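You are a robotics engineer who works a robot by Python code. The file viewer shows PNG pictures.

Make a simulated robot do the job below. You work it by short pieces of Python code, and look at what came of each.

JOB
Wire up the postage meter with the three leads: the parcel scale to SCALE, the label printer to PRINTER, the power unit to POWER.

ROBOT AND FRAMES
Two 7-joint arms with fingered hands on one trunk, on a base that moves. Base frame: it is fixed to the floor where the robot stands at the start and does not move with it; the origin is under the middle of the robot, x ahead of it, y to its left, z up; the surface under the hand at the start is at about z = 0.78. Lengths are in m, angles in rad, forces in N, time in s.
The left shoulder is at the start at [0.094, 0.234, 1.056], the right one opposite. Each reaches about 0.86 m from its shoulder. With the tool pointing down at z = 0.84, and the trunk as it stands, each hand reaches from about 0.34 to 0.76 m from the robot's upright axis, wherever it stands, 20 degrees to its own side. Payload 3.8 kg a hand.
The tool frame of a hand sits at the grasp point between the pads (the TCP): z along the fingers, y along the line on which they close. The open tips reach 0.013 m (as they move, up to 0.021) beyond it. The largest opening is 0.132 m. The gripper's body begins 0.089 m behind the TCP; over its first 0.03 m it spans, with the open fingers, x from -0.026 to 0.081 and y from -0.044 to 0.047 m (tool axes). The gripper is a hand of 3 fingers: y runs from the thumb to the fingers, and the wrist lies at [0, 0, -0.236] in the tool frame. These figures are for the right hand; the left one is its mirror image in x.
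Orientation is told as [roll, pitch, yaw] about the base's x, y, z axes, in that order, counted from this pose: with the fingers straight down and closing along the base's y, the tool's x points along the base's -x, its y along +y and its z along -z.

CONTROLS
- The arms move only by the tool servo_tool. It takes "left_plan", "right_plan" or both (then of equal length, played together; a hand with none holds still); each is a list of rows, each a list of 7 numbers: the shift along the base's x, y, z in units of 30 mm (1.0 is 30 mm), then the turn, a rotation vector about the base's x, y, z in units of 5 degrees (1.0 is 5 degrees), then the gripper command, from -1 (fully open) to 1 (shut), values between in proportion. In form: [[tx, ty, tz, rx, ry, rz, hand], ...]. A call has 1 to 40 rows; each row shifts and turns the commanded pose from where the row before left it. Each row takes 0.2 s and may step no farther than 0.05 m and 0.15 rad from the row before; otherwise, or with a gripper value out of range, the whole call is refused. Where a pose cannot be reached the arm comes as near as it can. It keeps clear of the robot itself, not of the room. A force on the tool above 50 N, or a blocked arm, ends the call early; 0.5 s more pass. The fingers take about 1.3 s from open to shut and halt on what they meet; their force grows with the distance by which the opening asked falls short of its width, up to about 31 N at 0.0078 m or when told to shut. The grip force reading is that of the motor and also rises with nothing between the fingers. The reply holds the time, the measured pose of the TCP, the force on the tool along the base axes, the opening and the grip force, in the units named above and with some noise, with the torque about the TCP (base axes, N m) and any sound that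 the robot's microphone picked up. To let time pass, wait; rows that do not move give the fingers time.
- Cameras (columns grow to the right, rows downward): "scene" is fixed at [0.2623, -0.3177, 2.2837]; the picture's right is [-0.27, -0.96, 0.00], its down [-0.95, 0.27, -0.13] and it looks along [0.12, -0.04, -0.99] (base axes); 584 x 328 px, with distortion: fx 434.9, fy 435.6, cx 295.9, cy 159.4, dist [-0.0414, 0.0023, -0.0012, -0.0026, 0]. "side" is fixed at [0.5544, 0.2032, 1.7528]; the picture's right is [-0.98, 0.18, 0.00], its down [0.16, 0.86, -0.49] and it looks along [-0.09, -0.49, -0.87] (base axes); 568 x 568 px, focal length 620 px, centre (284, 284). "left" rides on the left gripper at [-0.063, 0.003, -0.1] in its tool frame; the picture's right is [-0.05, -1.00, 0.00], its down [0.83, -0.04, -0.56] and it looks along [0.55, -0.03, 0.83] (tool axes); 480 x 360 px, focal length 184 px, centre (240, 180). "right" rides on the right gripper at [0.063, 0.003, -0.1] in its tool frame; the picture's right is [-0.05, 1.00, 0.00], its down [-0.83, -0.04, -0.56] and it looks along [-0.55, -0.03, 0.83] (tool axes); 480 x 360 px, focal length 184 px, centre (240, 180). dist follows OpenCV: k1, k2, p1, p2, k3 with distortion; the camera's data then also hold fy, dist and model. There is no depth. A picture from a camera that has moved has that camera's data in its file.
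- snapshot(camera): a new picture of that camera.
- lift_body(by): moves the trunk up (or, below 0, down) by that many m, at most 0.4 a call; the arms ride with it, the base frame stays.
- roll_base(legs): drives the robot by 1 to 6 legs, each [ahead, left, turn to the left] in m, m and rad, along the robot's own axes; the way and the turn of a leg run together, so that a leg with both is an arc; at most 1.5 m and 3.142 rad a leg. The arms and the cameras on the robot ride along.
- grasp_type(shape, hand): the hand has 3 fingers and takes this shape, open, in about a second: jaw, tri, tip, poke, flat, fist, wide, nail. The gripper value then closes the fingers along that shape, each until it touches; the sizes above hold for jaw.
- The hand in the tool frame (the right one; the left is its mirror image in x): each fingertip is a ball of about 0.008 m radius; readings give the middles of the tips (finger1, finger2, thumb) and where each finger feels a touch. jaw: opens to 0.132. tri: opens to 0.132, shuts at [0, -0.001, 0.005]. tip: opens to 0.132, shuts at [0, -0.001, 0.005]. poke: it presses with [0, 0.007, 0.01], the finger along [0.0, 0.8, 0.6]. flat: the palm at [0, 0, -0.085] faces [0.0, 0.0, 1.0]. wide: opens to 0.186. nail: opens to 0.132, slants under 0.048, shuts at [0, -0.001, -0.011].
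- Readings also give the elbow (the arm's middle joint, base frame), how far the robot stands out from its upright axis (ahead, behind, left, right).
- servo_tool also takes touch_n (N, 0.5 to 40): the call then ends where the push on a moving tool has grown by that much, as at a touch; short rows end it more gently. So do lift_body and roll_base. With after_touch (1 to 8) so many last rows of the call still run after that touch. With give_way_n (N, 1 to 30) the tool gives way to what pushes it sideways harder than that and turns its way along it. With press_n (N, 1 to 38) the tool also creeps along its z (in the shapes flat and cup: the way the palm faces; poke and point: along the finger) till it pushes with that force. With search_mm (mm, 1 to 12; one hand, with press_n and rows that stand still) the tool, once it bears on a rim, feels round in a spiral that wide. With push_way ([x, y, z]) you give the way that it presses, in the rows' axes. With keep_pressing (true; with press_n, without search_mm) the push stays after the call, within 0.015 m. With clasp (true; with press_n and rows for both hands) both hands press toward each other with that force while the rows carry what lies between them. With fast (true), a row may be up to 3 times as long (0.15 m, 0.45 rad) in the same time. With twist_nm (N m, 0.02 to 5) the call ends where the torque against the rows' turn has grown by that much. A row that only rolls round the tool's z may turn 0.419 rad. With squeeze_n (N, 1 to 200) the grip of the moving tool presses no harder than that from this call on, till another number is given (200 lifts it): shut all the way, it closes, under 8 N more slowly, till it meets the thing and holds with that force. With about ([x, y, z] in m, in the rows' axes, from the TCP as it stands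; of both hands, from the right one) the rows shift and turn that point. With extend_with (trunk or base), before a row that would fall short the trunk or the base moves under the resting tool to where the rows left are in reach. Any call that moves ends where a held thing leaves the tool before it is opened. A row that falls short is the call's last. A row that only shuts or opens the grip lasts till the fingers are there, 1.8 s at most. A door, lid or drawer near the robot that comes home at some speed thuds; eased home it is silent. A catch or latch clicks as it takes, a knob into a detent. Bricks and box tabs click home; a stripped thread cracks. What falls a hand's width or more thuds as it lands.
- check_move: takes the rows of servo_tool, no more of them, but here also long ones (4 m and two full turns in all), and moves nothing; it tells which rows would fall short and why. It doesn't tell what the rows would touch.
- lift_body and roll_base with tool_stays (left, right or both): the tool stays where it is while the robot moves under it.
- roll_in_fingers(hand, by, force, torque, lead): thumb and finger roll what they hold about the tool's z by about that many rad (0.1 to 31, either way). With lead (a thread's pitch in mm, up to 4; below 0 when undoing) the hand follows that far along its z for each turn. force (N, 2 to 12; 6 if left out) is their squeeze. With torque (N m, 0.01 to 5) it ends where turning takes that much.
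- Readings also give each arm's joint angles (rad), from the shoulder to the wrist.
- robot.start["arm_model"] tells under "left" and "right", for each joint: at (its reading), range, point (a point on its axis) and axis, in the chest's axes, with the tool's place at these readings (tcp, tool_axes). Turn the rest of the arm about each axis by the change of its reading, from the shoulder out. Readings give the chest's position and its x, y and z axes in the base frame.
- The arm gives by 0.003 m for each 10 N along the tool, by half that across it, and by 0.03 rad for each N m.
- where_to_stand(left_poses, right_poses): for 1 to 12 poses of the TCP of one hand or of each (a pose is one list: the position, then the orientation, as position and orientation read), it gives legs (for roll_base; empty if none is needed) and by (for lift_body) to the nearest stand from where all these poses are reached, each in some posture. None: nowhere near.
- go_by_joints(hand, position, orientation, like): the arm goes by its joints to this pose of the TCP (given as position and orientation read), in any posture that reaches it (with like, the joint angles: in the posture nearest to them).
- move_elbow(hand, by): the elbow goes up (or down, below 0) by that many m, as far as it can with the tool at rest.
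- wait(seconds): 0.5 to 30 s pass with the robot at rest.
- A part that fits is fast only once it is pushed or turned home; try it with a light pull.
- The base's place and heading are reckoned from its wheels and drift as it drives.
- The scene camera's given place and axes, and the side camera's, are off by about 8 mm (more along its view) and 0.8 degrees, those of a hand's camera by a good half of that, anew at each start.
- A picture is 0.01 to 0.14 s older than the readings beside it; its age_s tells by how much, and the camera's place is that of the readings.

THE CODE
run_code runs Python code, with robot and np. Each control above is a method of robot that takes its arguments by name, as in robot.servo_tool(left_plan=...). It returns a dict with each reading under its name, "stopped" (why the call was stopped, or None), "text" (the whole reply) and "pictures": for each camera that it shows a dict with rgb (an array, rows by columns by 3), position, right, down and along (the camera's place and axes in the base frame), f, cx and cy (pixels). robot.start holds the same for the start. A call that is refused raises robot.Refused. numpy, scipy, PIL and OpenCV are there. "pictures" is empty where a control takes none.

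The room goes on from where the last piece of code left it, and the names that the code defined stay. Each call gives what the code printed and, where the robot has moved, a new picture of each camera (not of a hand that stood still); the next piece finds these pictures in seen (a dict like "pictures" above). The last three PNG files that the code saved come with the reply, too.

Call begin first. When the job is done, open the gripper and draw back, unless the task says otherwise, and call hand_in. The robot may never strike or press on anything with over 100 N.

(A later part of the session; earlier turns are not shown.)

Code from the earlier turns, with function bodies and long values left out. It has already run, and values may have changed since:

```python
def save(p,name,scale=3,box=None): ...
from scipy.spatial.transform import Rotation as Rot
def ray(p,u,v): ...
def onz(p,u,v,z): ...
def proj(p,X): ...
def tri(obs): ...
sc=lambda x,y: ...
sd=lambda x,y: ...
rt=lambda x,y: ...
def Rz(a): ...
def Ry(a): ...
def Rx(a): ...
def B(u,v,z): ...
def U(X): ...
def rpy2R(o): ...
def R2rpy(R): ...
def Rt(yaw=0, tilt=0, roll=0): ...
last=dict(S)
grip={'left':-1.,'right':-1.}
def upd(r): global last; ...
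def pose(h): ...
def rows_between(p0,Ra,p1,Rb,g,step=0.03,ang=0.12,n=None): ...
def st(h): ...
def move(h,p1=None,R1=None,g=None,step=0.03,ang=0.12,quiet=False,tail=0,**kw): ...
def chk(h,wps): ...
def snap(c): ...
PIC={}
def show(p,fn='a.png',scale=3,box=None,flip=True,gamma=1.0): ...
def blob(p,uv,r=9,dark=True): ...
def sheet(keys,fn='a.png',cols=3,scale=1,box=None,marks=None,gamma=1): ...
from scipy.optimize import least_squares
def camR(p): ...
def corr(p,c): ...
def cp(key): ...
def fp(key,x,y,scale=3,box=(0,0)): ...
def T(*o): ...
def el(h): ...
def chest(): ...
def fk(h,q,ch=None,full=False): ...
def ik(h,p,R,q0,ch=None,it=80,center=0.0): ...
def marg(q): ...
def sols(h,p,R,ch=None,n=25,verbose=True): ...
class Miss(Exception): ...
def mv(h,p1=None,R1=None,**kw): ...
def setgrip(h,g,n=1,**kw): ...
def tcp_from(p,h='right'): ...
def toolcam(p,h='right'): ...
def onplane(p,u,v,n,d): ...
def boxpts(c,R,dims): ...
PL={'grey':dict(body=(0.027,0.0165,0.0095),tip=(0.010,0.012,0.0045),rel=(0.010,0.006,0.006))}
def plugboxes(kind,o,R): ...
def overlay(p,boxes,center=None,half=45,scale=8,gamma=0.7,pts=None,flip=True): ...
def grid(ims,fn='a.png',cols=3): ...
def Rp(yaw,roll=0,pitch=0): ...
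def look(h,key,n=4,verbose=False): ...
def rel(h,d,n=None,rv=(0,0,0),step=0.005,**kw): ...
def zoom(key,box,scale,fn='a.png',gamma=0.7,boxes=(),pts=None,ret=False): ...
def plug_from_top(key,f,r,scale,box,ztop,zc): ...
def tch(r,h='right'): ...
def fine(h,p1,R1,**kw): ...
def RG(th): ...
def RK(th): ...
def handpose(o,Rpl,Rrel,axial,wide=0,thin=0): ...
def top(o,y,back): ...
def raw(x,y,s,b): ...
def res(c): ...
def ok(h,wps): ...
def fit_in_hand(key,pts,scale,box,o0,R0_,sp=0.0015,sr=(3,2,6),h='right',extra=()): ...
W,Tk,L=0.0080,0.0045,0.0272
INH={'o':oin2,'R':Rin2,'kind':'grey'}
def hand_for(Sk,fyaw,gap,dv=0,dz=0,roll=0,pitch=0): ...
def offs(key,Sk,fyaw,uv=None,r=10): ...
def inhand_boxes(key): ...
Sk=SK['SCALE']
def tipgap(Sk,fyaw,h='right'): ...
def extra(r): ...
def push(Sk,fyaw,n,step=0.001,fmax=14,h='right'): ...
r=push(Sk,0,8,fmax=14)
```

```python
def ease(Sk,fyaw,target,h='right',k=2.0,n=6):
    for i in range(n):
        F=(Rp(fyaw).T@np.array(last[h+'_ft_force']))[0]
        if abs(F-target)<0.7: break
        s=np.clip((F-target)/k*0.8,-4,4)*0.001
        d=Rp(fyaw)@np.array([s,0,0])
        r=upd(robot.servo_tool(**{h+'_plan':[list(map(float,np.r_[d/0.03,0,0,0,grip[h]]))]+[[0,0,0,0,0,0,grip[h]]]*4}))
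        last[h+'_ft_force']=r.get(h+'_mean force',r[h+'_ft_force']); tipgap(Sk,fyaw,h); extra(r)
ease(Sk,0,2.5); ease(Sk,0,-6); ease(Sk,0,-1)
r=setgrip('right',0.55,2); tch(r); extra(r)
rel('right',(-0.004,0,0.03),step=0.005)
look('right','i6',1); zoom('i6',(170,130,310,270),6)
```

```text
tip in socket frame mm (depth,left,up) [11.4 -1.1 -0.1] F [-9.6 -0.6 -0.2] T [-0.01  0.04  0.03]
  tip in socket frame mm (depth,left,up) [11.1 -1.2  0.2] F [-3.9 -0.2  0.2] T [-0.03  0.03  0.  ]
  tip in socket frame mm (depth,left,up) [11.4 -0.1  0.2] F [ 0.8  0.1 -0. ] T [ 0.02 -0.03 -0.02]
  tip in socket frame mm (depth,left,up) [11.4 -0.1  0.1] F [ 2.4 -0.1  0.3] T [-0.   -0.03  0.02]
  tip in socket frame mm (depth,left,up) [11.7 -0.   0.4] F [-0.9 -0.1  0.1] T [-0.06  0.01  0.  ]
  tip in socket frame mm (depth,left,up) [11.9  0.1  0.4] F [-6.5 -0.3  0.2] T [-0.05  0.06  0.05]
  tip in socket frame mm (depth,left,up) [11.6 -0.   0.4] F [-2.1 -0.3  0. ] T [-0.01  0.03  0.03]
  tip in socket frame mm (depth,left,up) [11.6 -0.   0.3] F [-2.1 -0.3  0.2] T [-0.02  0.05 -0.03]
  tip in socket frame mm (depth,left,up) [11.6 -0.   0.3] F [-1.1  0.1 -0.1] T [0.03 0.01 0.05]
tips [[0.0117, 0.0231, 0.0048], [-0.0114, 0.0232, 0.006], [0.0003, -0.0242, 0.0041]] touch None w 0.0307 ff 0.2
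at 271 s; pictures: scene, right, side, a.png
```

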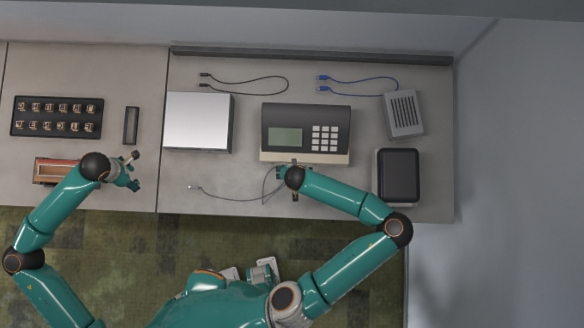

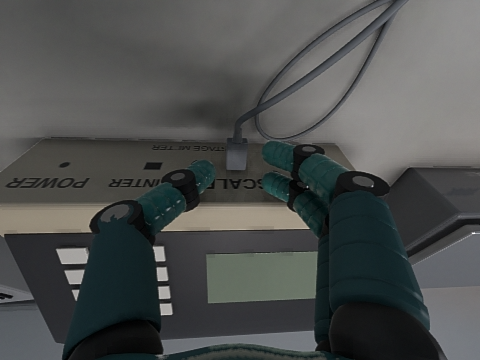

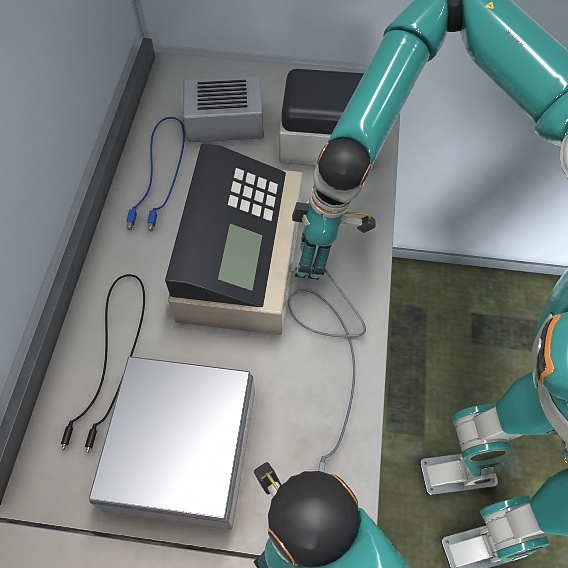

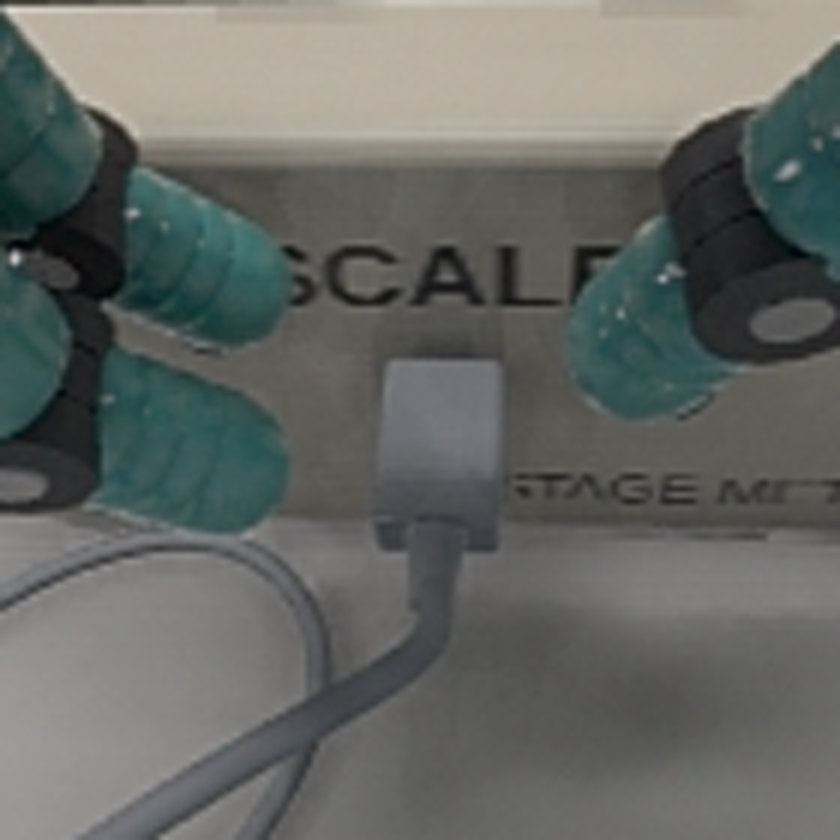

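```python
mv('right',B(0.47,-0.19,0.93),Rt(20,5),step=0.02)
mv('right',B(0.48,-0.12,0.95),Rt(70,5))
sp=seen['side']
mv('left',B(0.43,0.16,0.93),Rt(-85,5),g=0.45)
mv('left',B(0.432,0.14,0.84),Rt(-90,8)); el('left')
look('left','l3',1); zoom('l3',(170,150,310,290),6)
```

```text
right uvz [ 0.4697 -0.1912  0.93  ] rpy [ 0.  -5.  19.9] F(uvz) [0.2 0.7 0.6] w 0.0307 ff 0.0 stop None
right uvz [ 0.48   -0.12    0.9512] rpy [ 0.1 -4.8 69.9] F(uvz) [ 0.8  0.8 -0.2] w 0.0307 ff 0.1 stop None
left uvz [0.4291 0.1611 0.929 ] rpy [  0.2  -5.  -85.1] F(uvz) [ 0.6 -0.2 -1.2] w 0.0361 ff 0.0 stop None
left uvz [0.4329 0.1413 0.8427] rpy [ -0.1  -7.9 -89.8] F(uvz) [ 0.   0.6 -0.4] w 0.0361 ff 0.1 stop None
  OFF by 0.0031 0.004
left elbow [0.2478 0.4081 1.0955] [1.527, 0.623, -1.241, 1.632, -1.696, 1.415, -2.147]
at 277 s; pictures: scene, right, left, side, a.png
```

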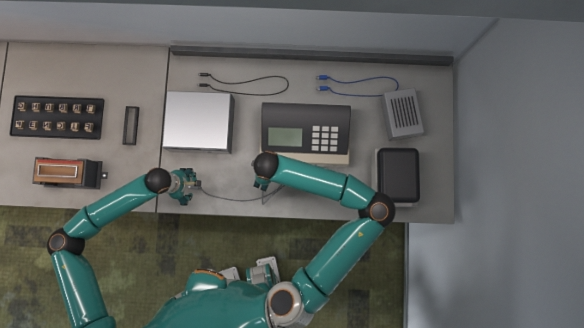

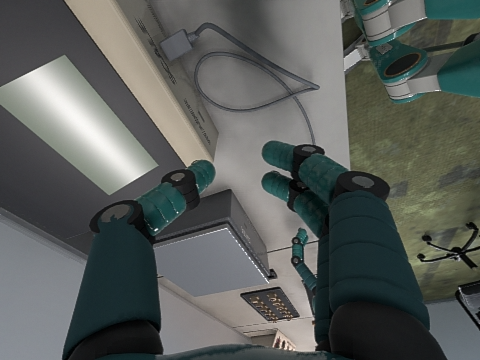

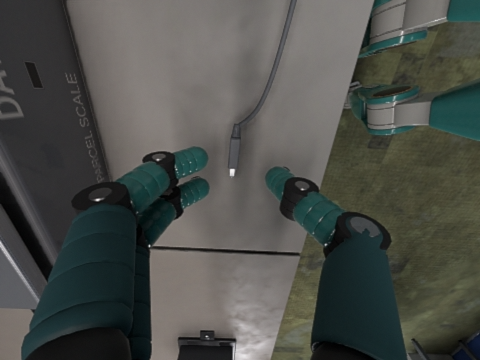

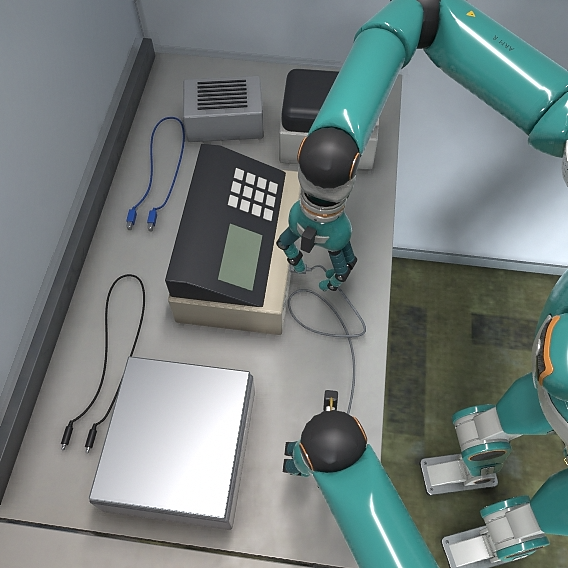

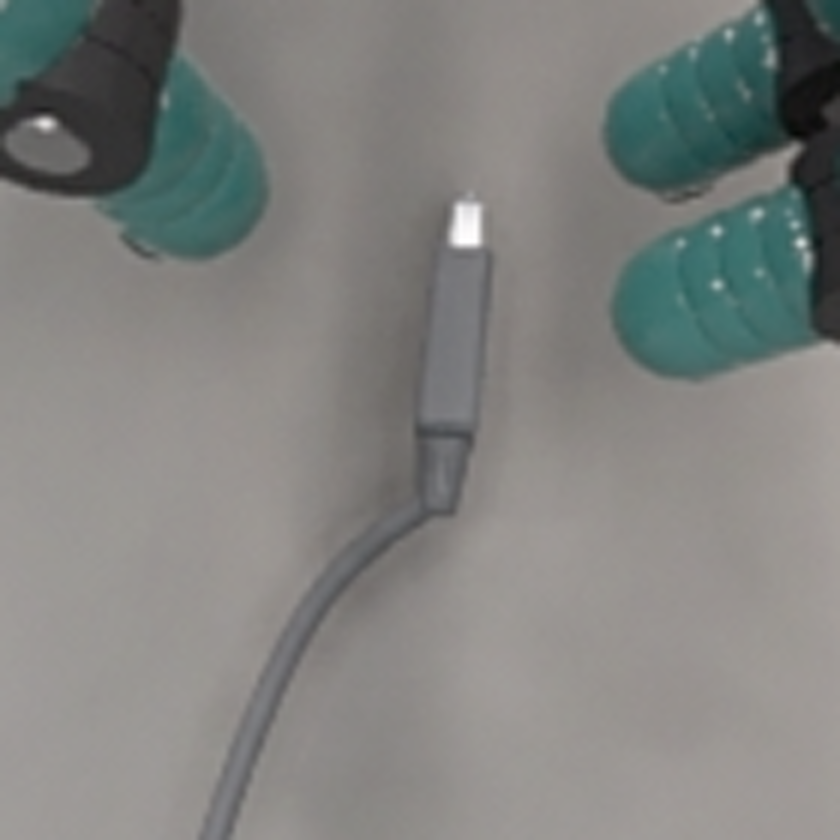

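```python
oN,yN=plug_from_top('l3',(466,249),(446,426),6,(170,150),0.796,0.788)
pL,RL=handpose(oN,Rp(yN,90),RG(8),-0.007,0.005)
setgrip('left',0.62,1)
fine('left',pL+B(0,0,0.018),RL,step=0.008)
r=rel('left',U(pL-pose('left')[0]),step=0.003,touch_n=2); st('left')
r=setgrip('left',1.0,3,squeeze_n=12); r=upd(robot.wait(seconds=1.0)); tch(r,'left')
r=rel('left',(0,0,0.02),step=0.004); tch(r,'left')
mv('left',pose('left')[0]+B(0.01,0,0.08),None,step=0.02)
oH=B(0.53,0.17,0.93); RH=Rp(142,90+18,10)
pLh,RLh=handpose(oH,RH,RG(8),-0.007,0.005)
mv('left',pLh,RLh,step=0.015,ang=0.06); el('left'); tch(last,'left')
RH2=RH@Ry(np.radians(-3.5)); oH2=oH+RH@np.array([-0.0003,-0.0018,0.002])
pRh,RRh=handpose(oH2,RH2,RK(12),-0.021,0,-0.0005)
setgrip('right',0.45,1)
mv('right',B(0.47,0.0,0.95),Rt(110,5,-20))
mv('right',pRh-RRh[:,2]*0.06,RRh,step=0.015,ang=0.08); el('right')
fine('right',pRh-RRh[:,2]*0.028,RRh,step=0.005,touch_n=3)
look('right','h1',1); look('left','hl1',1)
a=zoom('h1',(170,120,310,260),5,ret=True,boxes=plugboxes('grey',oH2,RH2)); b=zoom('hl1',(140,120,280,260),5,ret=True,boxes=plugboxes('grey',oH2,RH2)); grid([a,b],'a.png',2)
```

```text
front [0.4359 0.1524 0.796 ] rear [0.4344 0.1261 0.796 ] len 0.0263 yaw 86.9
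left uvz [0.4347 0.1464 0.8147] rpy [  0.   -7.9 -93.3] F(uvz) [ 0.3  0.2 -0.3] w 0.0253 ff 0.1 stop None
left uvz [0.4347 0.1436 0.7978] rpy [  0.   -7.9 -93.3] F(uvz) [ 0.   0.6 -0.3] w 0.0253 ff 0.1 stop None
tips [[-0.0122, 0.0102, 0.0049], [0.0122, 0.0081, 0.0054], [0.0007, -0.0118, 0.0046]] touch [[-0.0115, 0.0041, 0.0041], [0.0096, 0.0042, 0.0053], [-0.0007, -0.0049, 0.0043]] w 0.0065 ff 8.1
tips [[-0.0122, 0.0102, 0.0049], [0.0122, 0.0081, 0.0054], [0.0007, -0.0118, 0.0046]] touch [[-0.0126, 0.0035, 0.0036], [0.0085, 0.0047, 0.0042], [0.0004, -0.0049, 0.0036]] w 0.0066 ff 7.9
left uvz [0.4465 0.1443 0.8987] rpy [  0.   -7.9 -93.3] F(uvz) [-0.2 -0.8  0. ] w 0.0066 ff 7.9 stop None
left uvz [0.5337 0.1704 0.9396] rpy [-18.4 -18.  -35.4] F(uvz) [-0.7 -1.5 -0.2] w 0.0066 ff 7.8 stop None
left elbow [0.2561 0.4037 1.1238] [1.599, 0.63, -1.037, 1.215, -1.419, 1.401, -1.681]
tips [[-0.0122, 0.0102, 0.0049], [0.0122, 0.0081, 0.0054], [0.0007, -0.0118, 0.0046]] touch [[-0.0125, 0.0036, 0.0041], [0.0083, 0.0037, 0.005], [0.0, -0.0054, 0.0034]] w 0.0066 ff 7.8
right uvz [0.4711 0.0008 0.9487] rpy [-20.3  -4.9 110.5] F(uvz) [-0.1  0.2 -0.7] w 0.037 ff 0.1 stop None
right uvz [0.5142 0.1043 0.9529] rpy [-70.6   7.  150.2] F(uvz) [ 0.1 -0.4  0.1] w 0.037 ff 0.0 stop None
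right elbow [ 0.3829 -0.3829  1.0734] [1.093, 1.141, -1.124, 2.227, 0.04, -0.648, -1.974]
right uvz [0.5297 0.1307 0.9426] rpy [-70.8   7.3 150.1] F(uvz) [-0.7  0.7 -0.4] w 0.037 ff 0.1 stop None
at 299 s; pictures: scene, right, left, side, a.png
```

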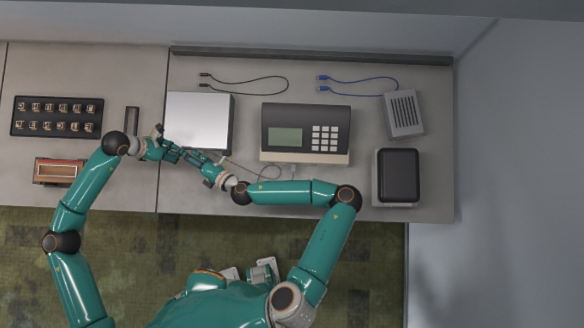

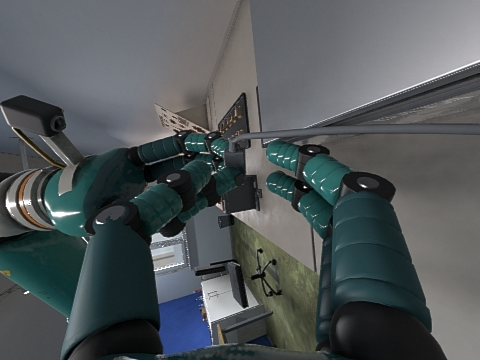

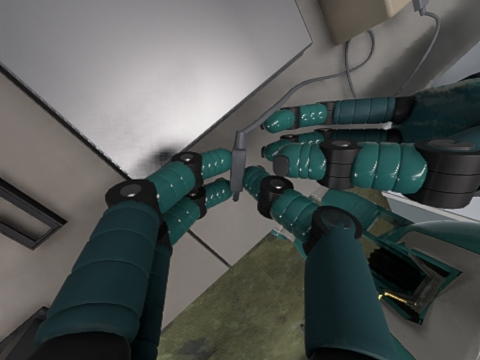

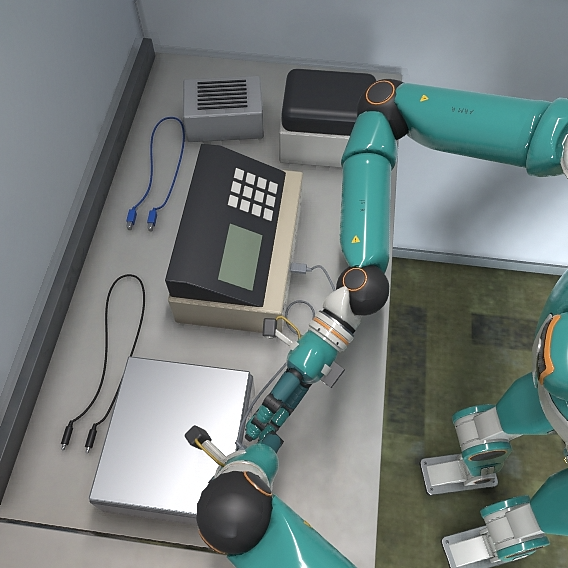

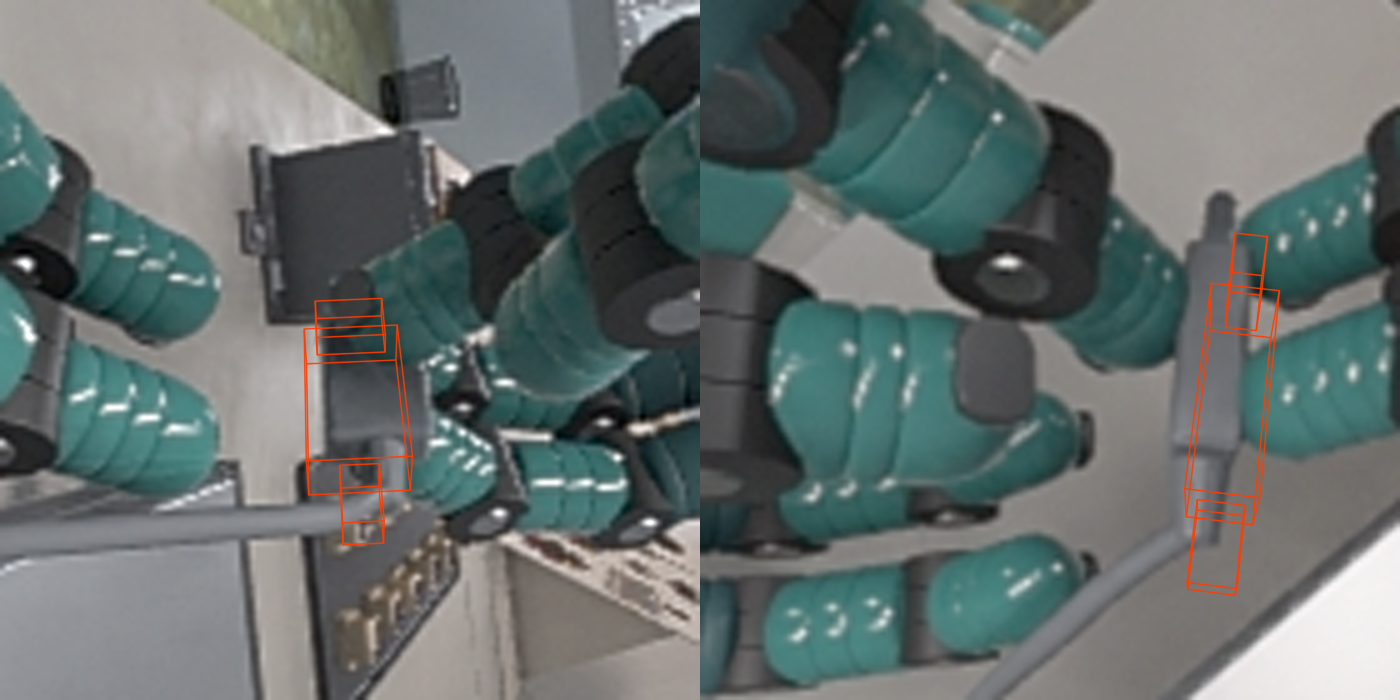

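```python
def fit_world(items,o0,R0_,sp=0.005,sr=(4,5,5)):
    def res(x):
        o=o0+R0_@x[:3]; R=R0_@Rot.from_rotvec(x[3:]).as_matrix(); r=[]
        for key,scale,box,pts in items:
            p=cp(key)
            r+=[(proj(p,o+R@np.array(X))[0]-raw(*uv,scale,box))/0.8 for X,uv in pts]
        return np.r_[np.concatenate(r),x[:3]/sp,x[3:]/np.radians(sr)]
    s=least_squares(res,np.zeros(6),x_scale=0.001)
    print('do',s.x[:3],'dr',np.degrees(s.x[3:]).round(1),'res',(s.fun[:-6]*0.8).round(1))
    return o0+R0_@s.x[:3],R0_@Rot.from_rotvec(s.x[3:]).as_matrix()
oH3,RH3=fit_world([('hl1',5,(140,120),[((0,W,0),(522,243)),((-L,W,0),(507,445)),((0.009,0.006,0),(521,193)),((-L-0.01,0,0),(501,538))]),
                   ('h1',5,(170,120),[((-L,-W,-Tk),(330,441)),((-L,W,-Tk),(426,437)),((-L-0.01,0,0),(386,508))])],oH2,RH2)
def inplug(h,o,Rp_): 
    p,R=pose(h); return [(Rp_.T@(p+R@np.array(f)-o)*1000).round(1) for f in last[h+'_fingertips']]
print('left tips',inplug('left',oH3,RH3)); print('right tips',inplug('right',oH3,RH3))
a=zoom('h1',(170,120,310,260),5,ret=True,boxes=plugboxes('grey',oH3,RH3)); b=zoom('hl1',(140,120,280,260),5,ret=True,boxes=plugboxes('grey',oH3,RH3)); grid([a,b],'a.png',2)
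t,R=PIC['hl3']['tcp']; print('first time, left tips',[(RH2.T@(t+R@f-oH2)*1000).round(1) for f in PIC['hl3']['tips']])
```

```text
do [ 0.0039  0.0035 -0.0034] dr [-3.2  3.8 -0.1] res [ 0.4 -0.5 -0.5 -0.7 -0.5 -0.3 -1.4 -1.9  0.5  1.4 -1.3  2.2 -0.   1. ]
left tips [array([-21.1,   4.3,   9.8]), array([ 3.1,  0.9, 10.1]), array([ -8.4,   6.3, -10.9])]
right tips [array([-40.2, -28.5, -25.5]), array([-17.2, -29.5, -29.2]), array([-29. ,  24.5, -25.8])]
first time, left tips [array([-17.2,   6.8,  10.1]), array([6.6, 1.9, 8.4]), array([ -5.9,   5.4, -10.2])]
at 299 s; pictures: a.png
```

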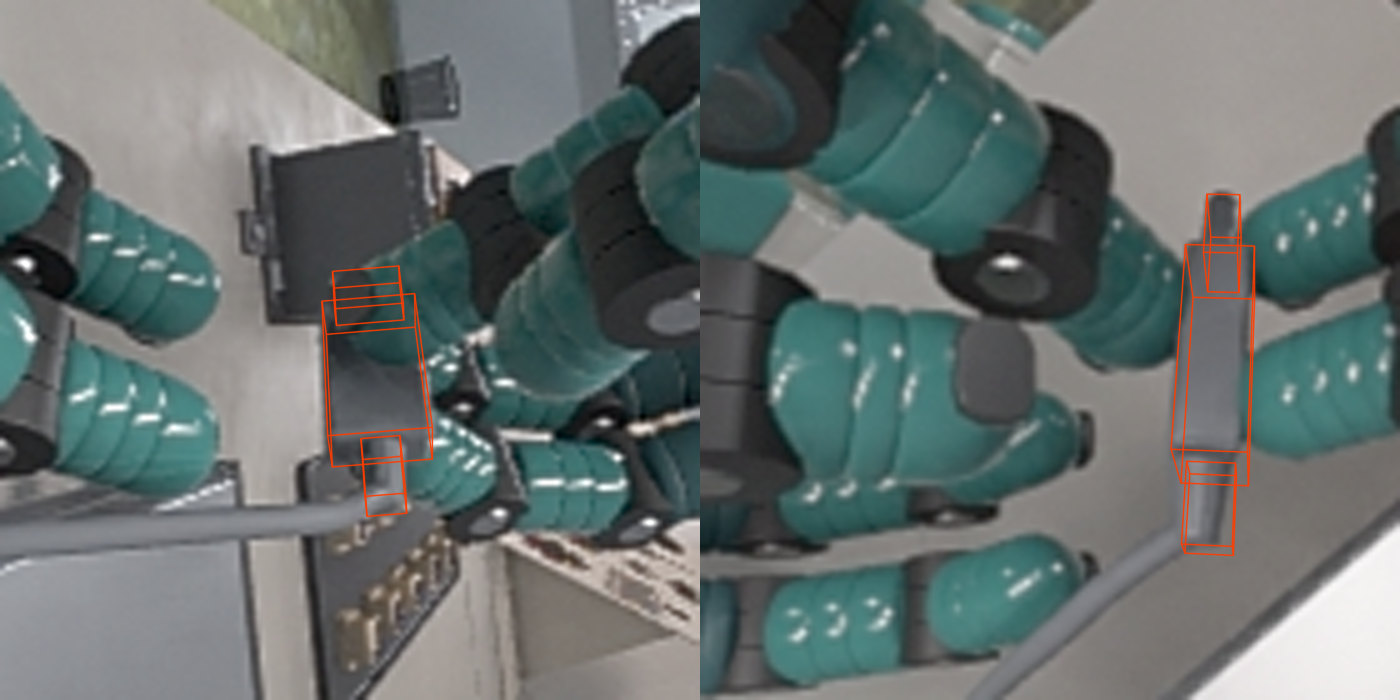

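```python
RH3=RH3@Rx(np.radians(1.5))
pRh,RRh=handpose(oH3,RH3,RK(14.5),-0.0218,0,0.0)
fine('right',pRh-RRh[:,2]*0.022,RRh,step=0.004,touch_n=2)
r=move('right',pRh,RRh,step=0.003,touch_n=2); tch(r); tch(r,'left')
look('right','h2',1); look('left','hl2',1)
print('right tips',inplug('right',oH3,RH3))
a=zoom('h2',(170,110,310,250),5,ret=True,boxes=plugboxes('grey',oH3,RH3)); b=zoom('hl2',(160,120,300,260),5,ret=True,boxes=plugboxes('grey',oH3,RH3)); grid([a,b],'a.png',2)
```

```text
right uvz [0.5321 0.1341 0.9446] rpy [-71.7   5.7 156.2] F(uvz) [ 0.2  0.4 -0.4] w 0.037 ff 0.0 stop None
right uvz [0.5425 0.1553 0.9368] rpy [-71.7   5.7 156.2] F(uvz) [0.8 0.2 0.4] w 0.037 ff 0.1 stop None
tips [[0.0118, 0.0261, 0.0057], [-0.0115, 0.0274, 0.0053], [0.0, -0.0267, 0.0042]] touch None w 0.037 ff 0.1
tips [[-0.0122, 0.0102, 0.0049], [0.0121, 0.0087, 0.005], [0.0005, -0.0127, 0.0045]] touch [[-0.0106, 0.0034, 0.0051], [0.0087, 0.0043, 0.0052], [-0.0002, -0.0055, 0.0034]] w 0.0057 ff 8.1
right tips [array([-33.6, -25.9,   4.6]), array([-11.1, -27.2,  -1.6]), array([-22.6,  26.9,   0.2])]
at 304 s; pictures: scene, right, side, a.png
```

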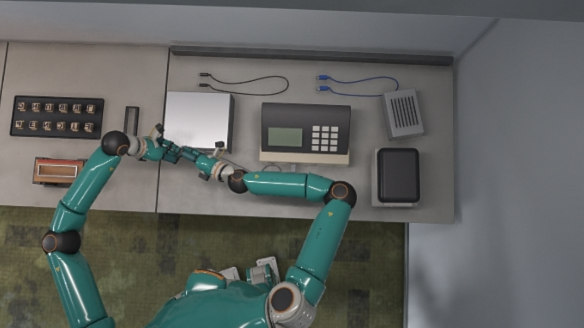

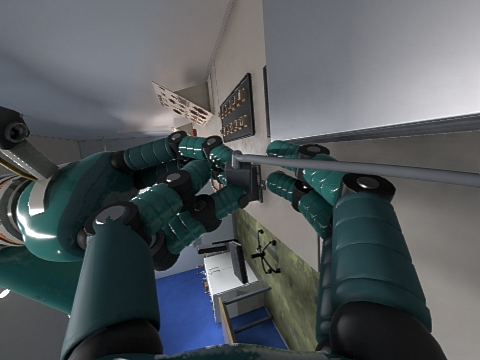

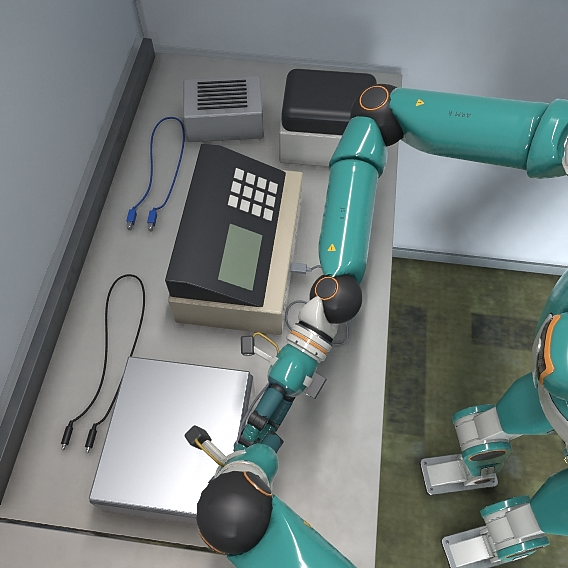

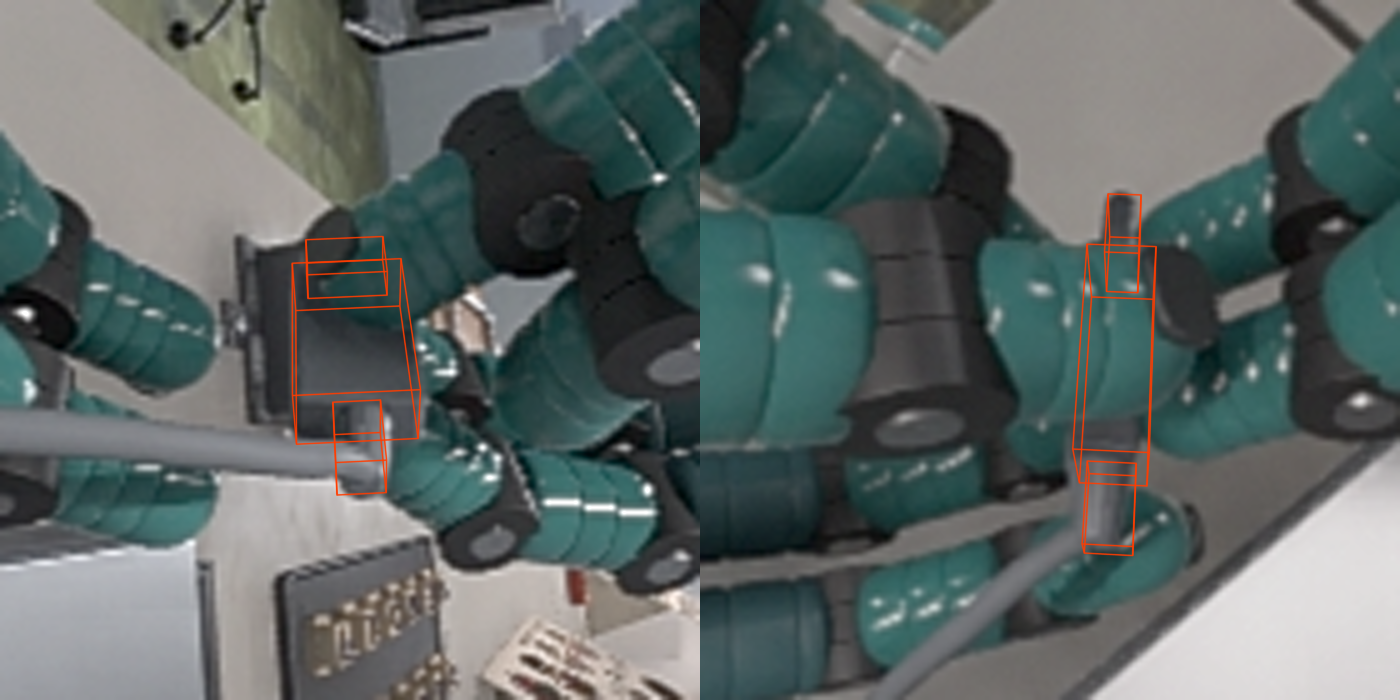

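```python
rel('right',U(RH3@np.array([0.001,0.0003,-0.0017])),touch_n=2)
r=setgrip('right',0.7,1,squeeze_n=8); tch(r)
r=setgrip('right',1.0,2); r=upd(robot.wait(seconds=1.5)); tch(r); tch(r,'left'); st('right'); st('left')
look('right','h3',1); look('left','hl3',1); print('right tips',inplug('right',oH3,RH3))
a=zoom('h3',(170,110,310,250),5,ret=True,boxes=plugboxes('grey',oH3,RH3)); b=zoom('hl3',(160,120,300,260),5,ret=True,boxes=plugboxes('grey',oH3,RH3)); grid([a,b],'a.png',2)
```

```text
tips [[0.0112, 0.0182, 0.0057], [-0.0115, 0.0178, 0.0048], [0.0006, -0.0185, 0.0054]] touch None w 0.0192 ff 0.1
tips [[0.0122, 0.0141, 0.0051], [-0.0123, 0.0148, 0.0057], [0.0005, -0.0145, 0.004]] touch [[0.0082, 0.0094, 0.0051], [-0.0108, 0.0083, 0.0047], [0.0, -0.0083, 0.004]] w 0.0138 ff 7.8
tips [[-0.0122, 0.0102, 0.0049], [0.0121, 0.0087, 0.005], [0.0005, -0.0127, 0.0045]] touch [[-0.0117, 0.0037, 0.0032], [0.0089, 0.0036, 0.0042], [-0.0002, -0.0051, 0.0034]] w 0.0056 ff 8.3
right uvz [0.5407 0.1565 0.9355] rpy [-71.6   5.7 156.2] F(uvz) [-0.1  0.1  0.6] w 0.0138 ff 7.8 stop None
left uvz [0.5338 0.1691 0.9405] rpy [-18.3 -17.9 -35.5] F(uvz) [-1.  -0.6  0. ] w 0.0056 ff 8.3 stop None
right tips [array([-31.7, -14.6,   4.4]), array([ -7.9, -15.3,  -1.1]), array([-20.7,  14. ,   0.5])]
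at 309 s; pictures: scene, right, side, a.png
```

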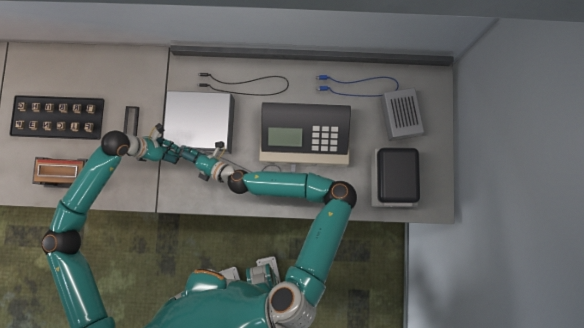

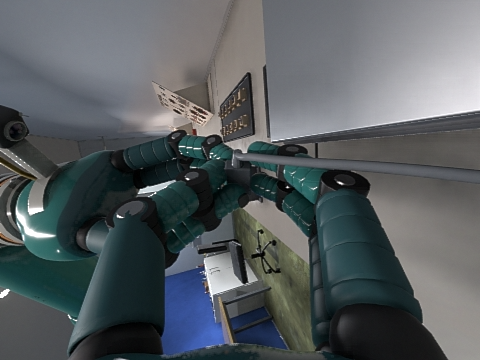

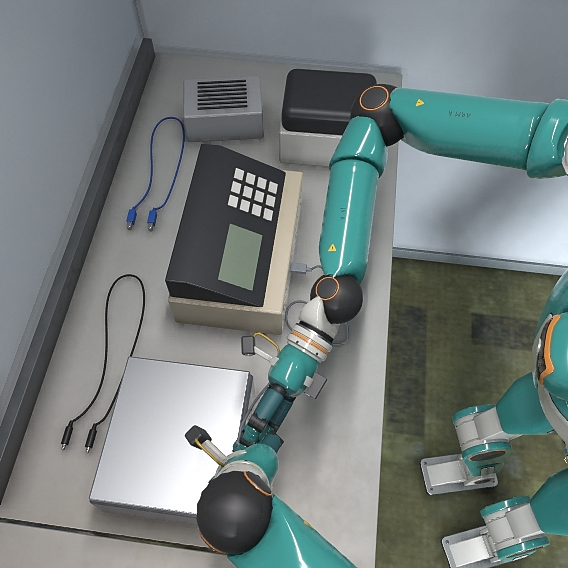

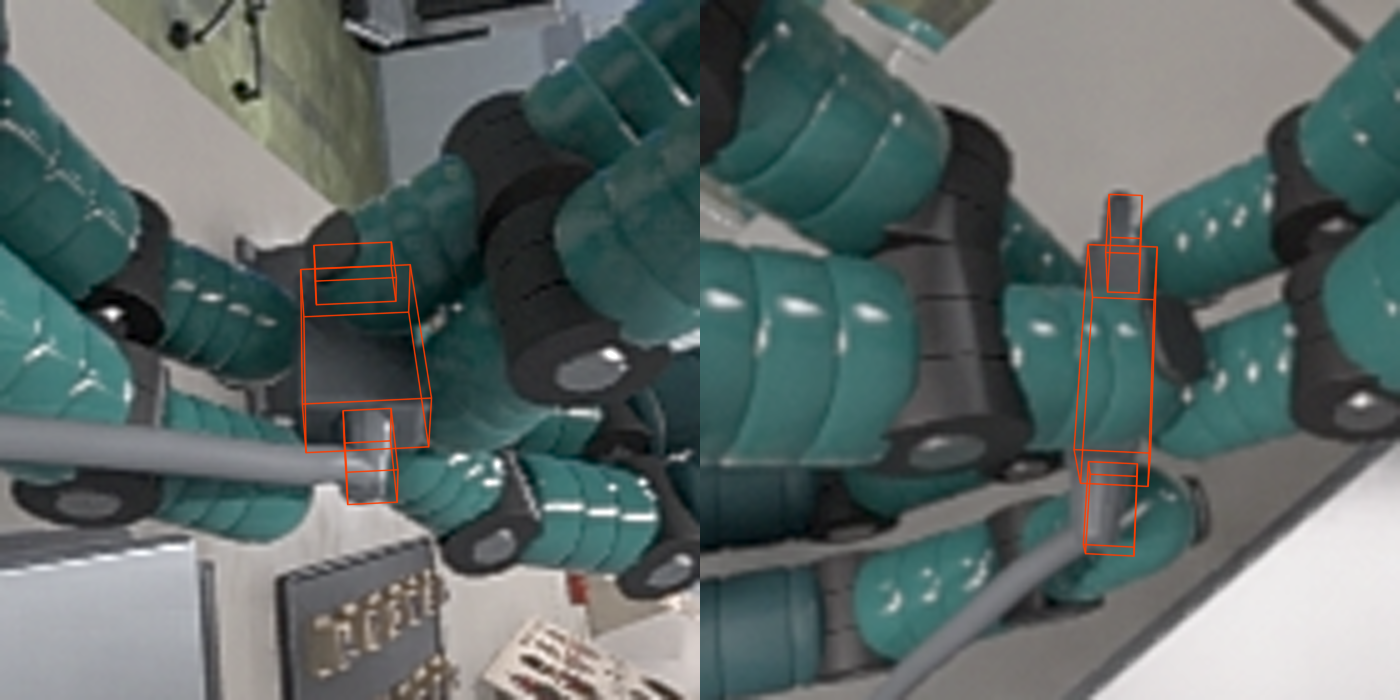

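```python
r=setgrip('right',1.0,2,squeeze_n=15); r=upd(robot.wait(seconds=0.5)); tch(r)
r=setgrip('left',0.68,2); tch(r); tch(r,'left')
r=rel('left',U(RH3[:,0]*0.035),step=0.005,touch_n=3); st('left'); tch(r)
look('left','hl4',1)
r=rel('left',U(RH3[:,0]*0.02+RH3[:,1]*0.04),step=0.01)
look('right','h4',1)
p,R=pose('right'); Rin=R.T@RH3@Rz(np.radians(5)); oin=R.T@(oH3+RH3@np.array([0.001,0.0,0])-p); print(oin,Rin)
mv('left',B(0.45,0.34,1.0),Rt(-50,0),step=0.02)
wps=[(B(0.50,0.11,0.92),Rt(110,10,-25)),(B(0.485,0.09,0.90),Rt(70,12,0)),(B(0.48,0.09,0.88),Rt(30,12,0)),(B(0.48,0.09,0.85),Rt(6,14,0))]
print(ok('right',wps))
for w in wps: mv('right',*w,step=0.02,ang=0.1)
el('right'); tch(last)
look('right','j0',2); a=zoom('j0',(190,120,290,220),8,ret=True); b=zoom('hl4',(190,185,290,285),8,ret=True,boxes=plugboxes('grey',oH3,RH3)); grid([a,b],'a.png',2)
for k,(l,r_) in {'s0':((258,686),(824,659)),'s1':((412,657),(1028,630))}.items(): print(U(onz(*fp(k,*l),0.78)),U(onz(*fp(k,*r_),0.78)))
```

```text
tips [[0.0117, 0.0124, 0.0055], [-0.0115, 0.0139, 0.0052], [0.0008, -0.0142, 0.0038]] touch [[0.0075, 0.01, 0.0038], [-0.0111, 0.0092, 0.005], [-0.0007, -0.0087, 0.0034]] w 0.0143 ff 14.3
tips [[0.0118, 0.0034, 0.0026], [-0.0113, 0.0124, 0.0059], [0.0006, -0.0072, 0.0014]] touch [None, [-0.0107, 0.0109, 0.005], [0.0001, -0.0028, 0.0019]] w 0.0071 ff 6.3
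tips [[-0.0127, 0.0185, 0.0045], [0.0118, 0.0191, 0.0061], [0.0004, -0.0182, 0.0041]] touch None w 0.0199 ff 0.1
left uvz [0.505  0.1897 0.9347] rpy [-18.3 -17.9 -35.5] F(uvz) [-0.2 -0.1 -0.5] w 0.02 ff 0.0 stop None
tips [[0.0125, 0.0057, 0.0027], [-0.0127, 0.0142, 0.0057], [-0.0006, -0.0087, 0.0038]] touch [None, [-0.0109, 0.0116, 0.0058], [-0.0031, -0.003, 0.0044]] w 0.0052 ff 6.8
[-0.0208 -0.0002  0.009 ] [[-0.9655  0.0829  0.2467]
 [-0.0858 -0.9963 -0.0009]
 [ 0.2457 -0.022   0.9691]]
left uvz [0.4511 0.3401 0.9998] rpy [ -0.2  -0.1 -49.8] F(uvz) [ 0.2 -1.2  0.4] w 0.02 ff 0.1 stop None
every row is in reach
right uvz [0.5001 0.1092 0.9214] rpy [-25.  -10.3 110.3] F(uvz) [ 0.3 -0.1  0. ] w 0.0028 ff 9.3 stop None
right uvz [0.4846 0.0889 0.8993] rpy [ -0.1 -11.8  70.3] F(uvz) [-0.3  0.1  0.5] w 0.0025 ff 10.1 stop None
right uvz [0.4812 0.0913 0.88  ] rpy [  0.1 -11.9  29.7] F(uvz) [-0.4 -0.4 -0.6] w 0.0025 ff 10.8 stop None
right uvz [0.4783 0.0882 0.8497] rpy [  0.3 -14.2   6.2] F(uvz) [-0.5 -0.1 -0.3] w 0.0025 ff 10.5 stop None
right elbow [ 0.4292 -0.2165  1.0681] [1.393, 0.674, -1.126, 1.824, 1.038, -1.635, 0.007]
tips [[0.0113, 0.0035, 0.0031], [-0.0117, 0.0139, 0.0068], [-0.0002, -0.008, 0.0035]] touch [[0.0053, 0.0002, 0.0004], [-0.0092, 0.0094, 0.0069], [-0.0011, -0.0053, 0.0027]] w 0.0025 ff 10.5
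[0.5582 0.2379 0.78  ] [0.5574 0.0201 0.78  ]
[0.5583 0.2411 0.78  ] [0.5569 0.0213 0.78  ]
at 331 s; pictures: scene, right, left, side, a.png
```

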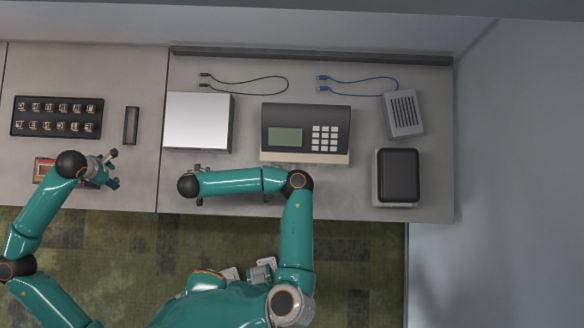

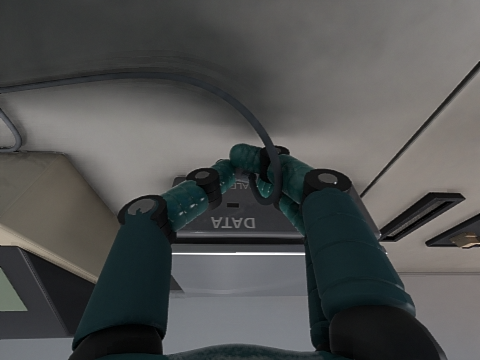

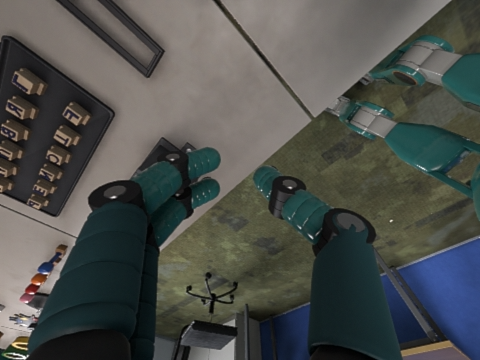

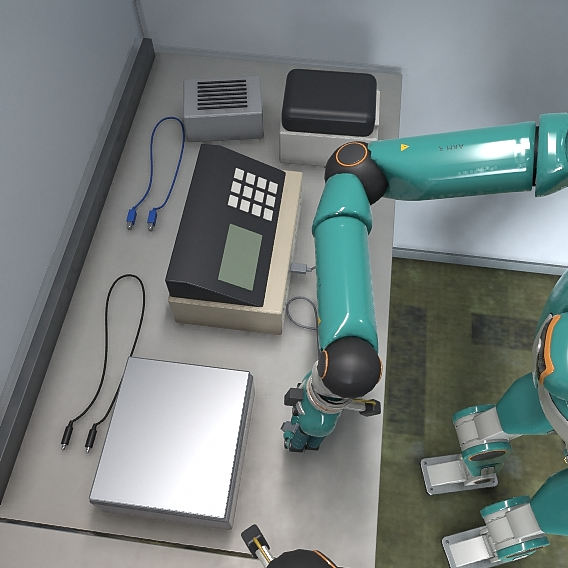

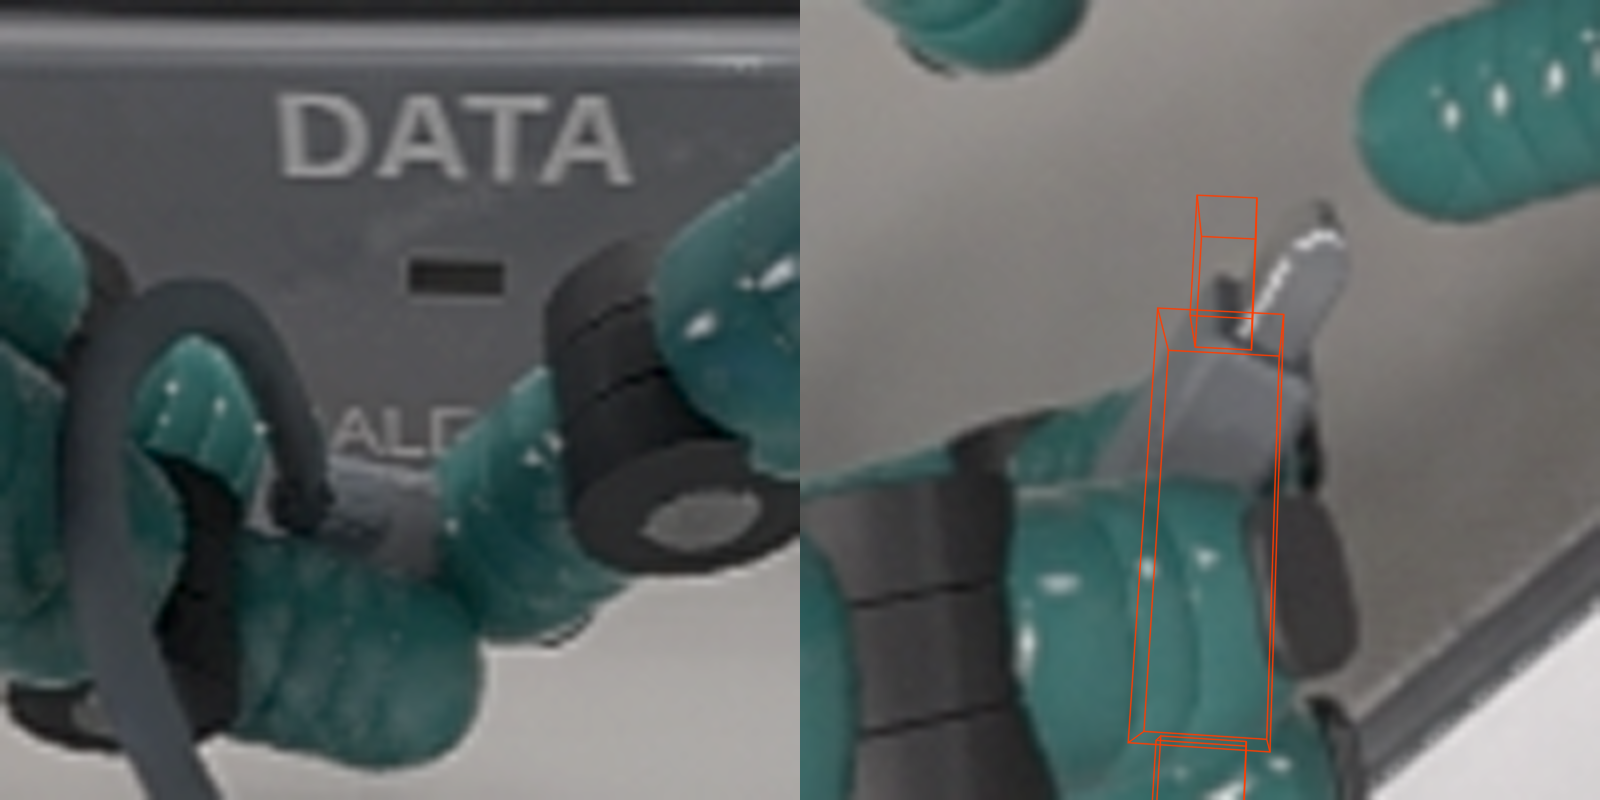

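```python
mv('right',B(0.46,0.10,0.86),Rt(45,10,0),step=0.02,ang=0.1)
mv('right',B(0.45,0.13,0.84),Rt(85,0,0),step=0.02,ang=0.1)
look('right','k0',1); look('left','kl0',1)
r=rel('right',(0,0.0,-0.03),step=0.003,touch_n=1.5); st('right'); tch(r)
look('right','k1',1)
sheet(['k0','k1'],'a.png',2,4,(150,110,330,290),gamma=0.7)
```

```text
right uvz [0.46   0.0995 0.859 ] rpy [ -0.1 -10.2  45.1] F(uvz) [0.1 0.1 0.5] w 0.0025 ff 10.2 stop None
right uvz [0.4517 0.1315 0.8408] rpy [-0.1  0.1 85. ] F(uvz) [-0.3 -0.2 -0.5] w 0.0025 ff 10.6 stop None
right uvz [0.4505 0.1307 0.8105] rpy [-0.1  0.2 84.7] F(uvz) [ 0.5  0.3 -0.7] w 0.0027 ff 10.5 stop stopped in row 10 (right hand): the force on the tool changed by as much as was asked; the commanded pose now lies on the row's line, as far along as the tool got
tips [[0.0113, 0.0035, 0.0031], [-0.0117, 0.0139, 0.0068], [-0.0002, -0.008, 0.0035]] touch [[0.0063, -0.0006, 0.0012], [-0.0094, 0.0085, 0.0064], [-0.0012, -0.0052, 0.0027]] w 0.0027 ff 10.5
at 339 s; pictures: scene, right, side, a.png
```

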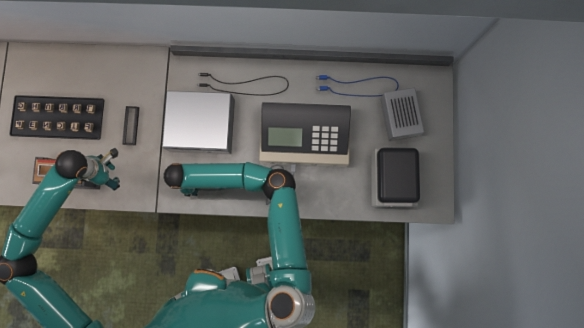

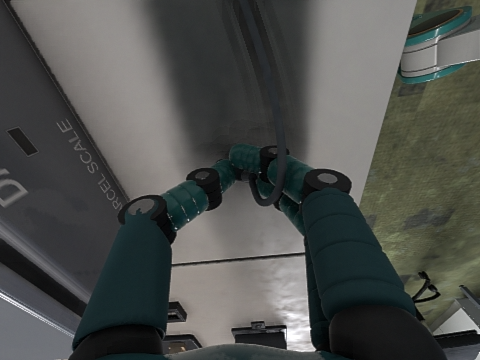

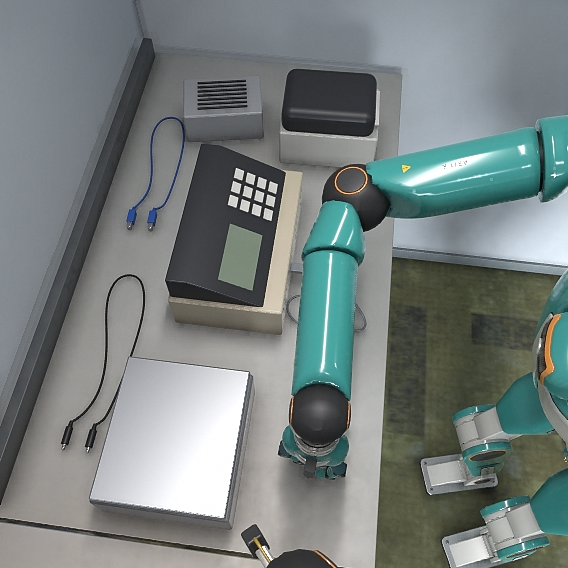

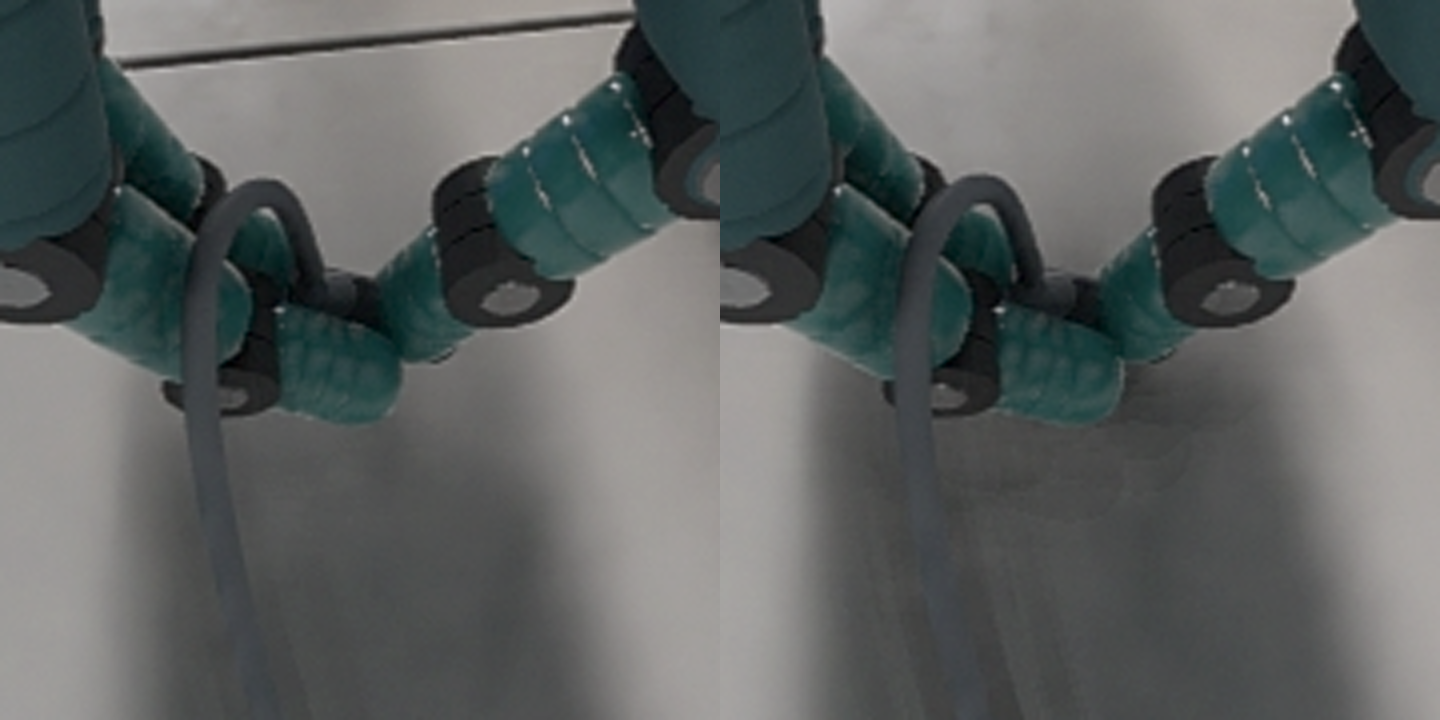

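```python
rows=[[0,0,0,0,0,0,float(g)] for g in np.linspace(0.9,-0.2,10)]; grip['right']=-0.2
r=upd(robot.servo_tool(right_plan=rows)); tch(r); extra(r)
look('right','k2',1)
zoom('k2',(110,90,370,300),4)
```

```text
tips [[0.012, 0.0471, 0.0067], [-0.0121, 0.0466, 0.0047], [-0.0001, -0.0485, 0.0036]] touch None w 0.0788 ff 0.1
at 344 s; pictures: scene, right, side, a.png
```

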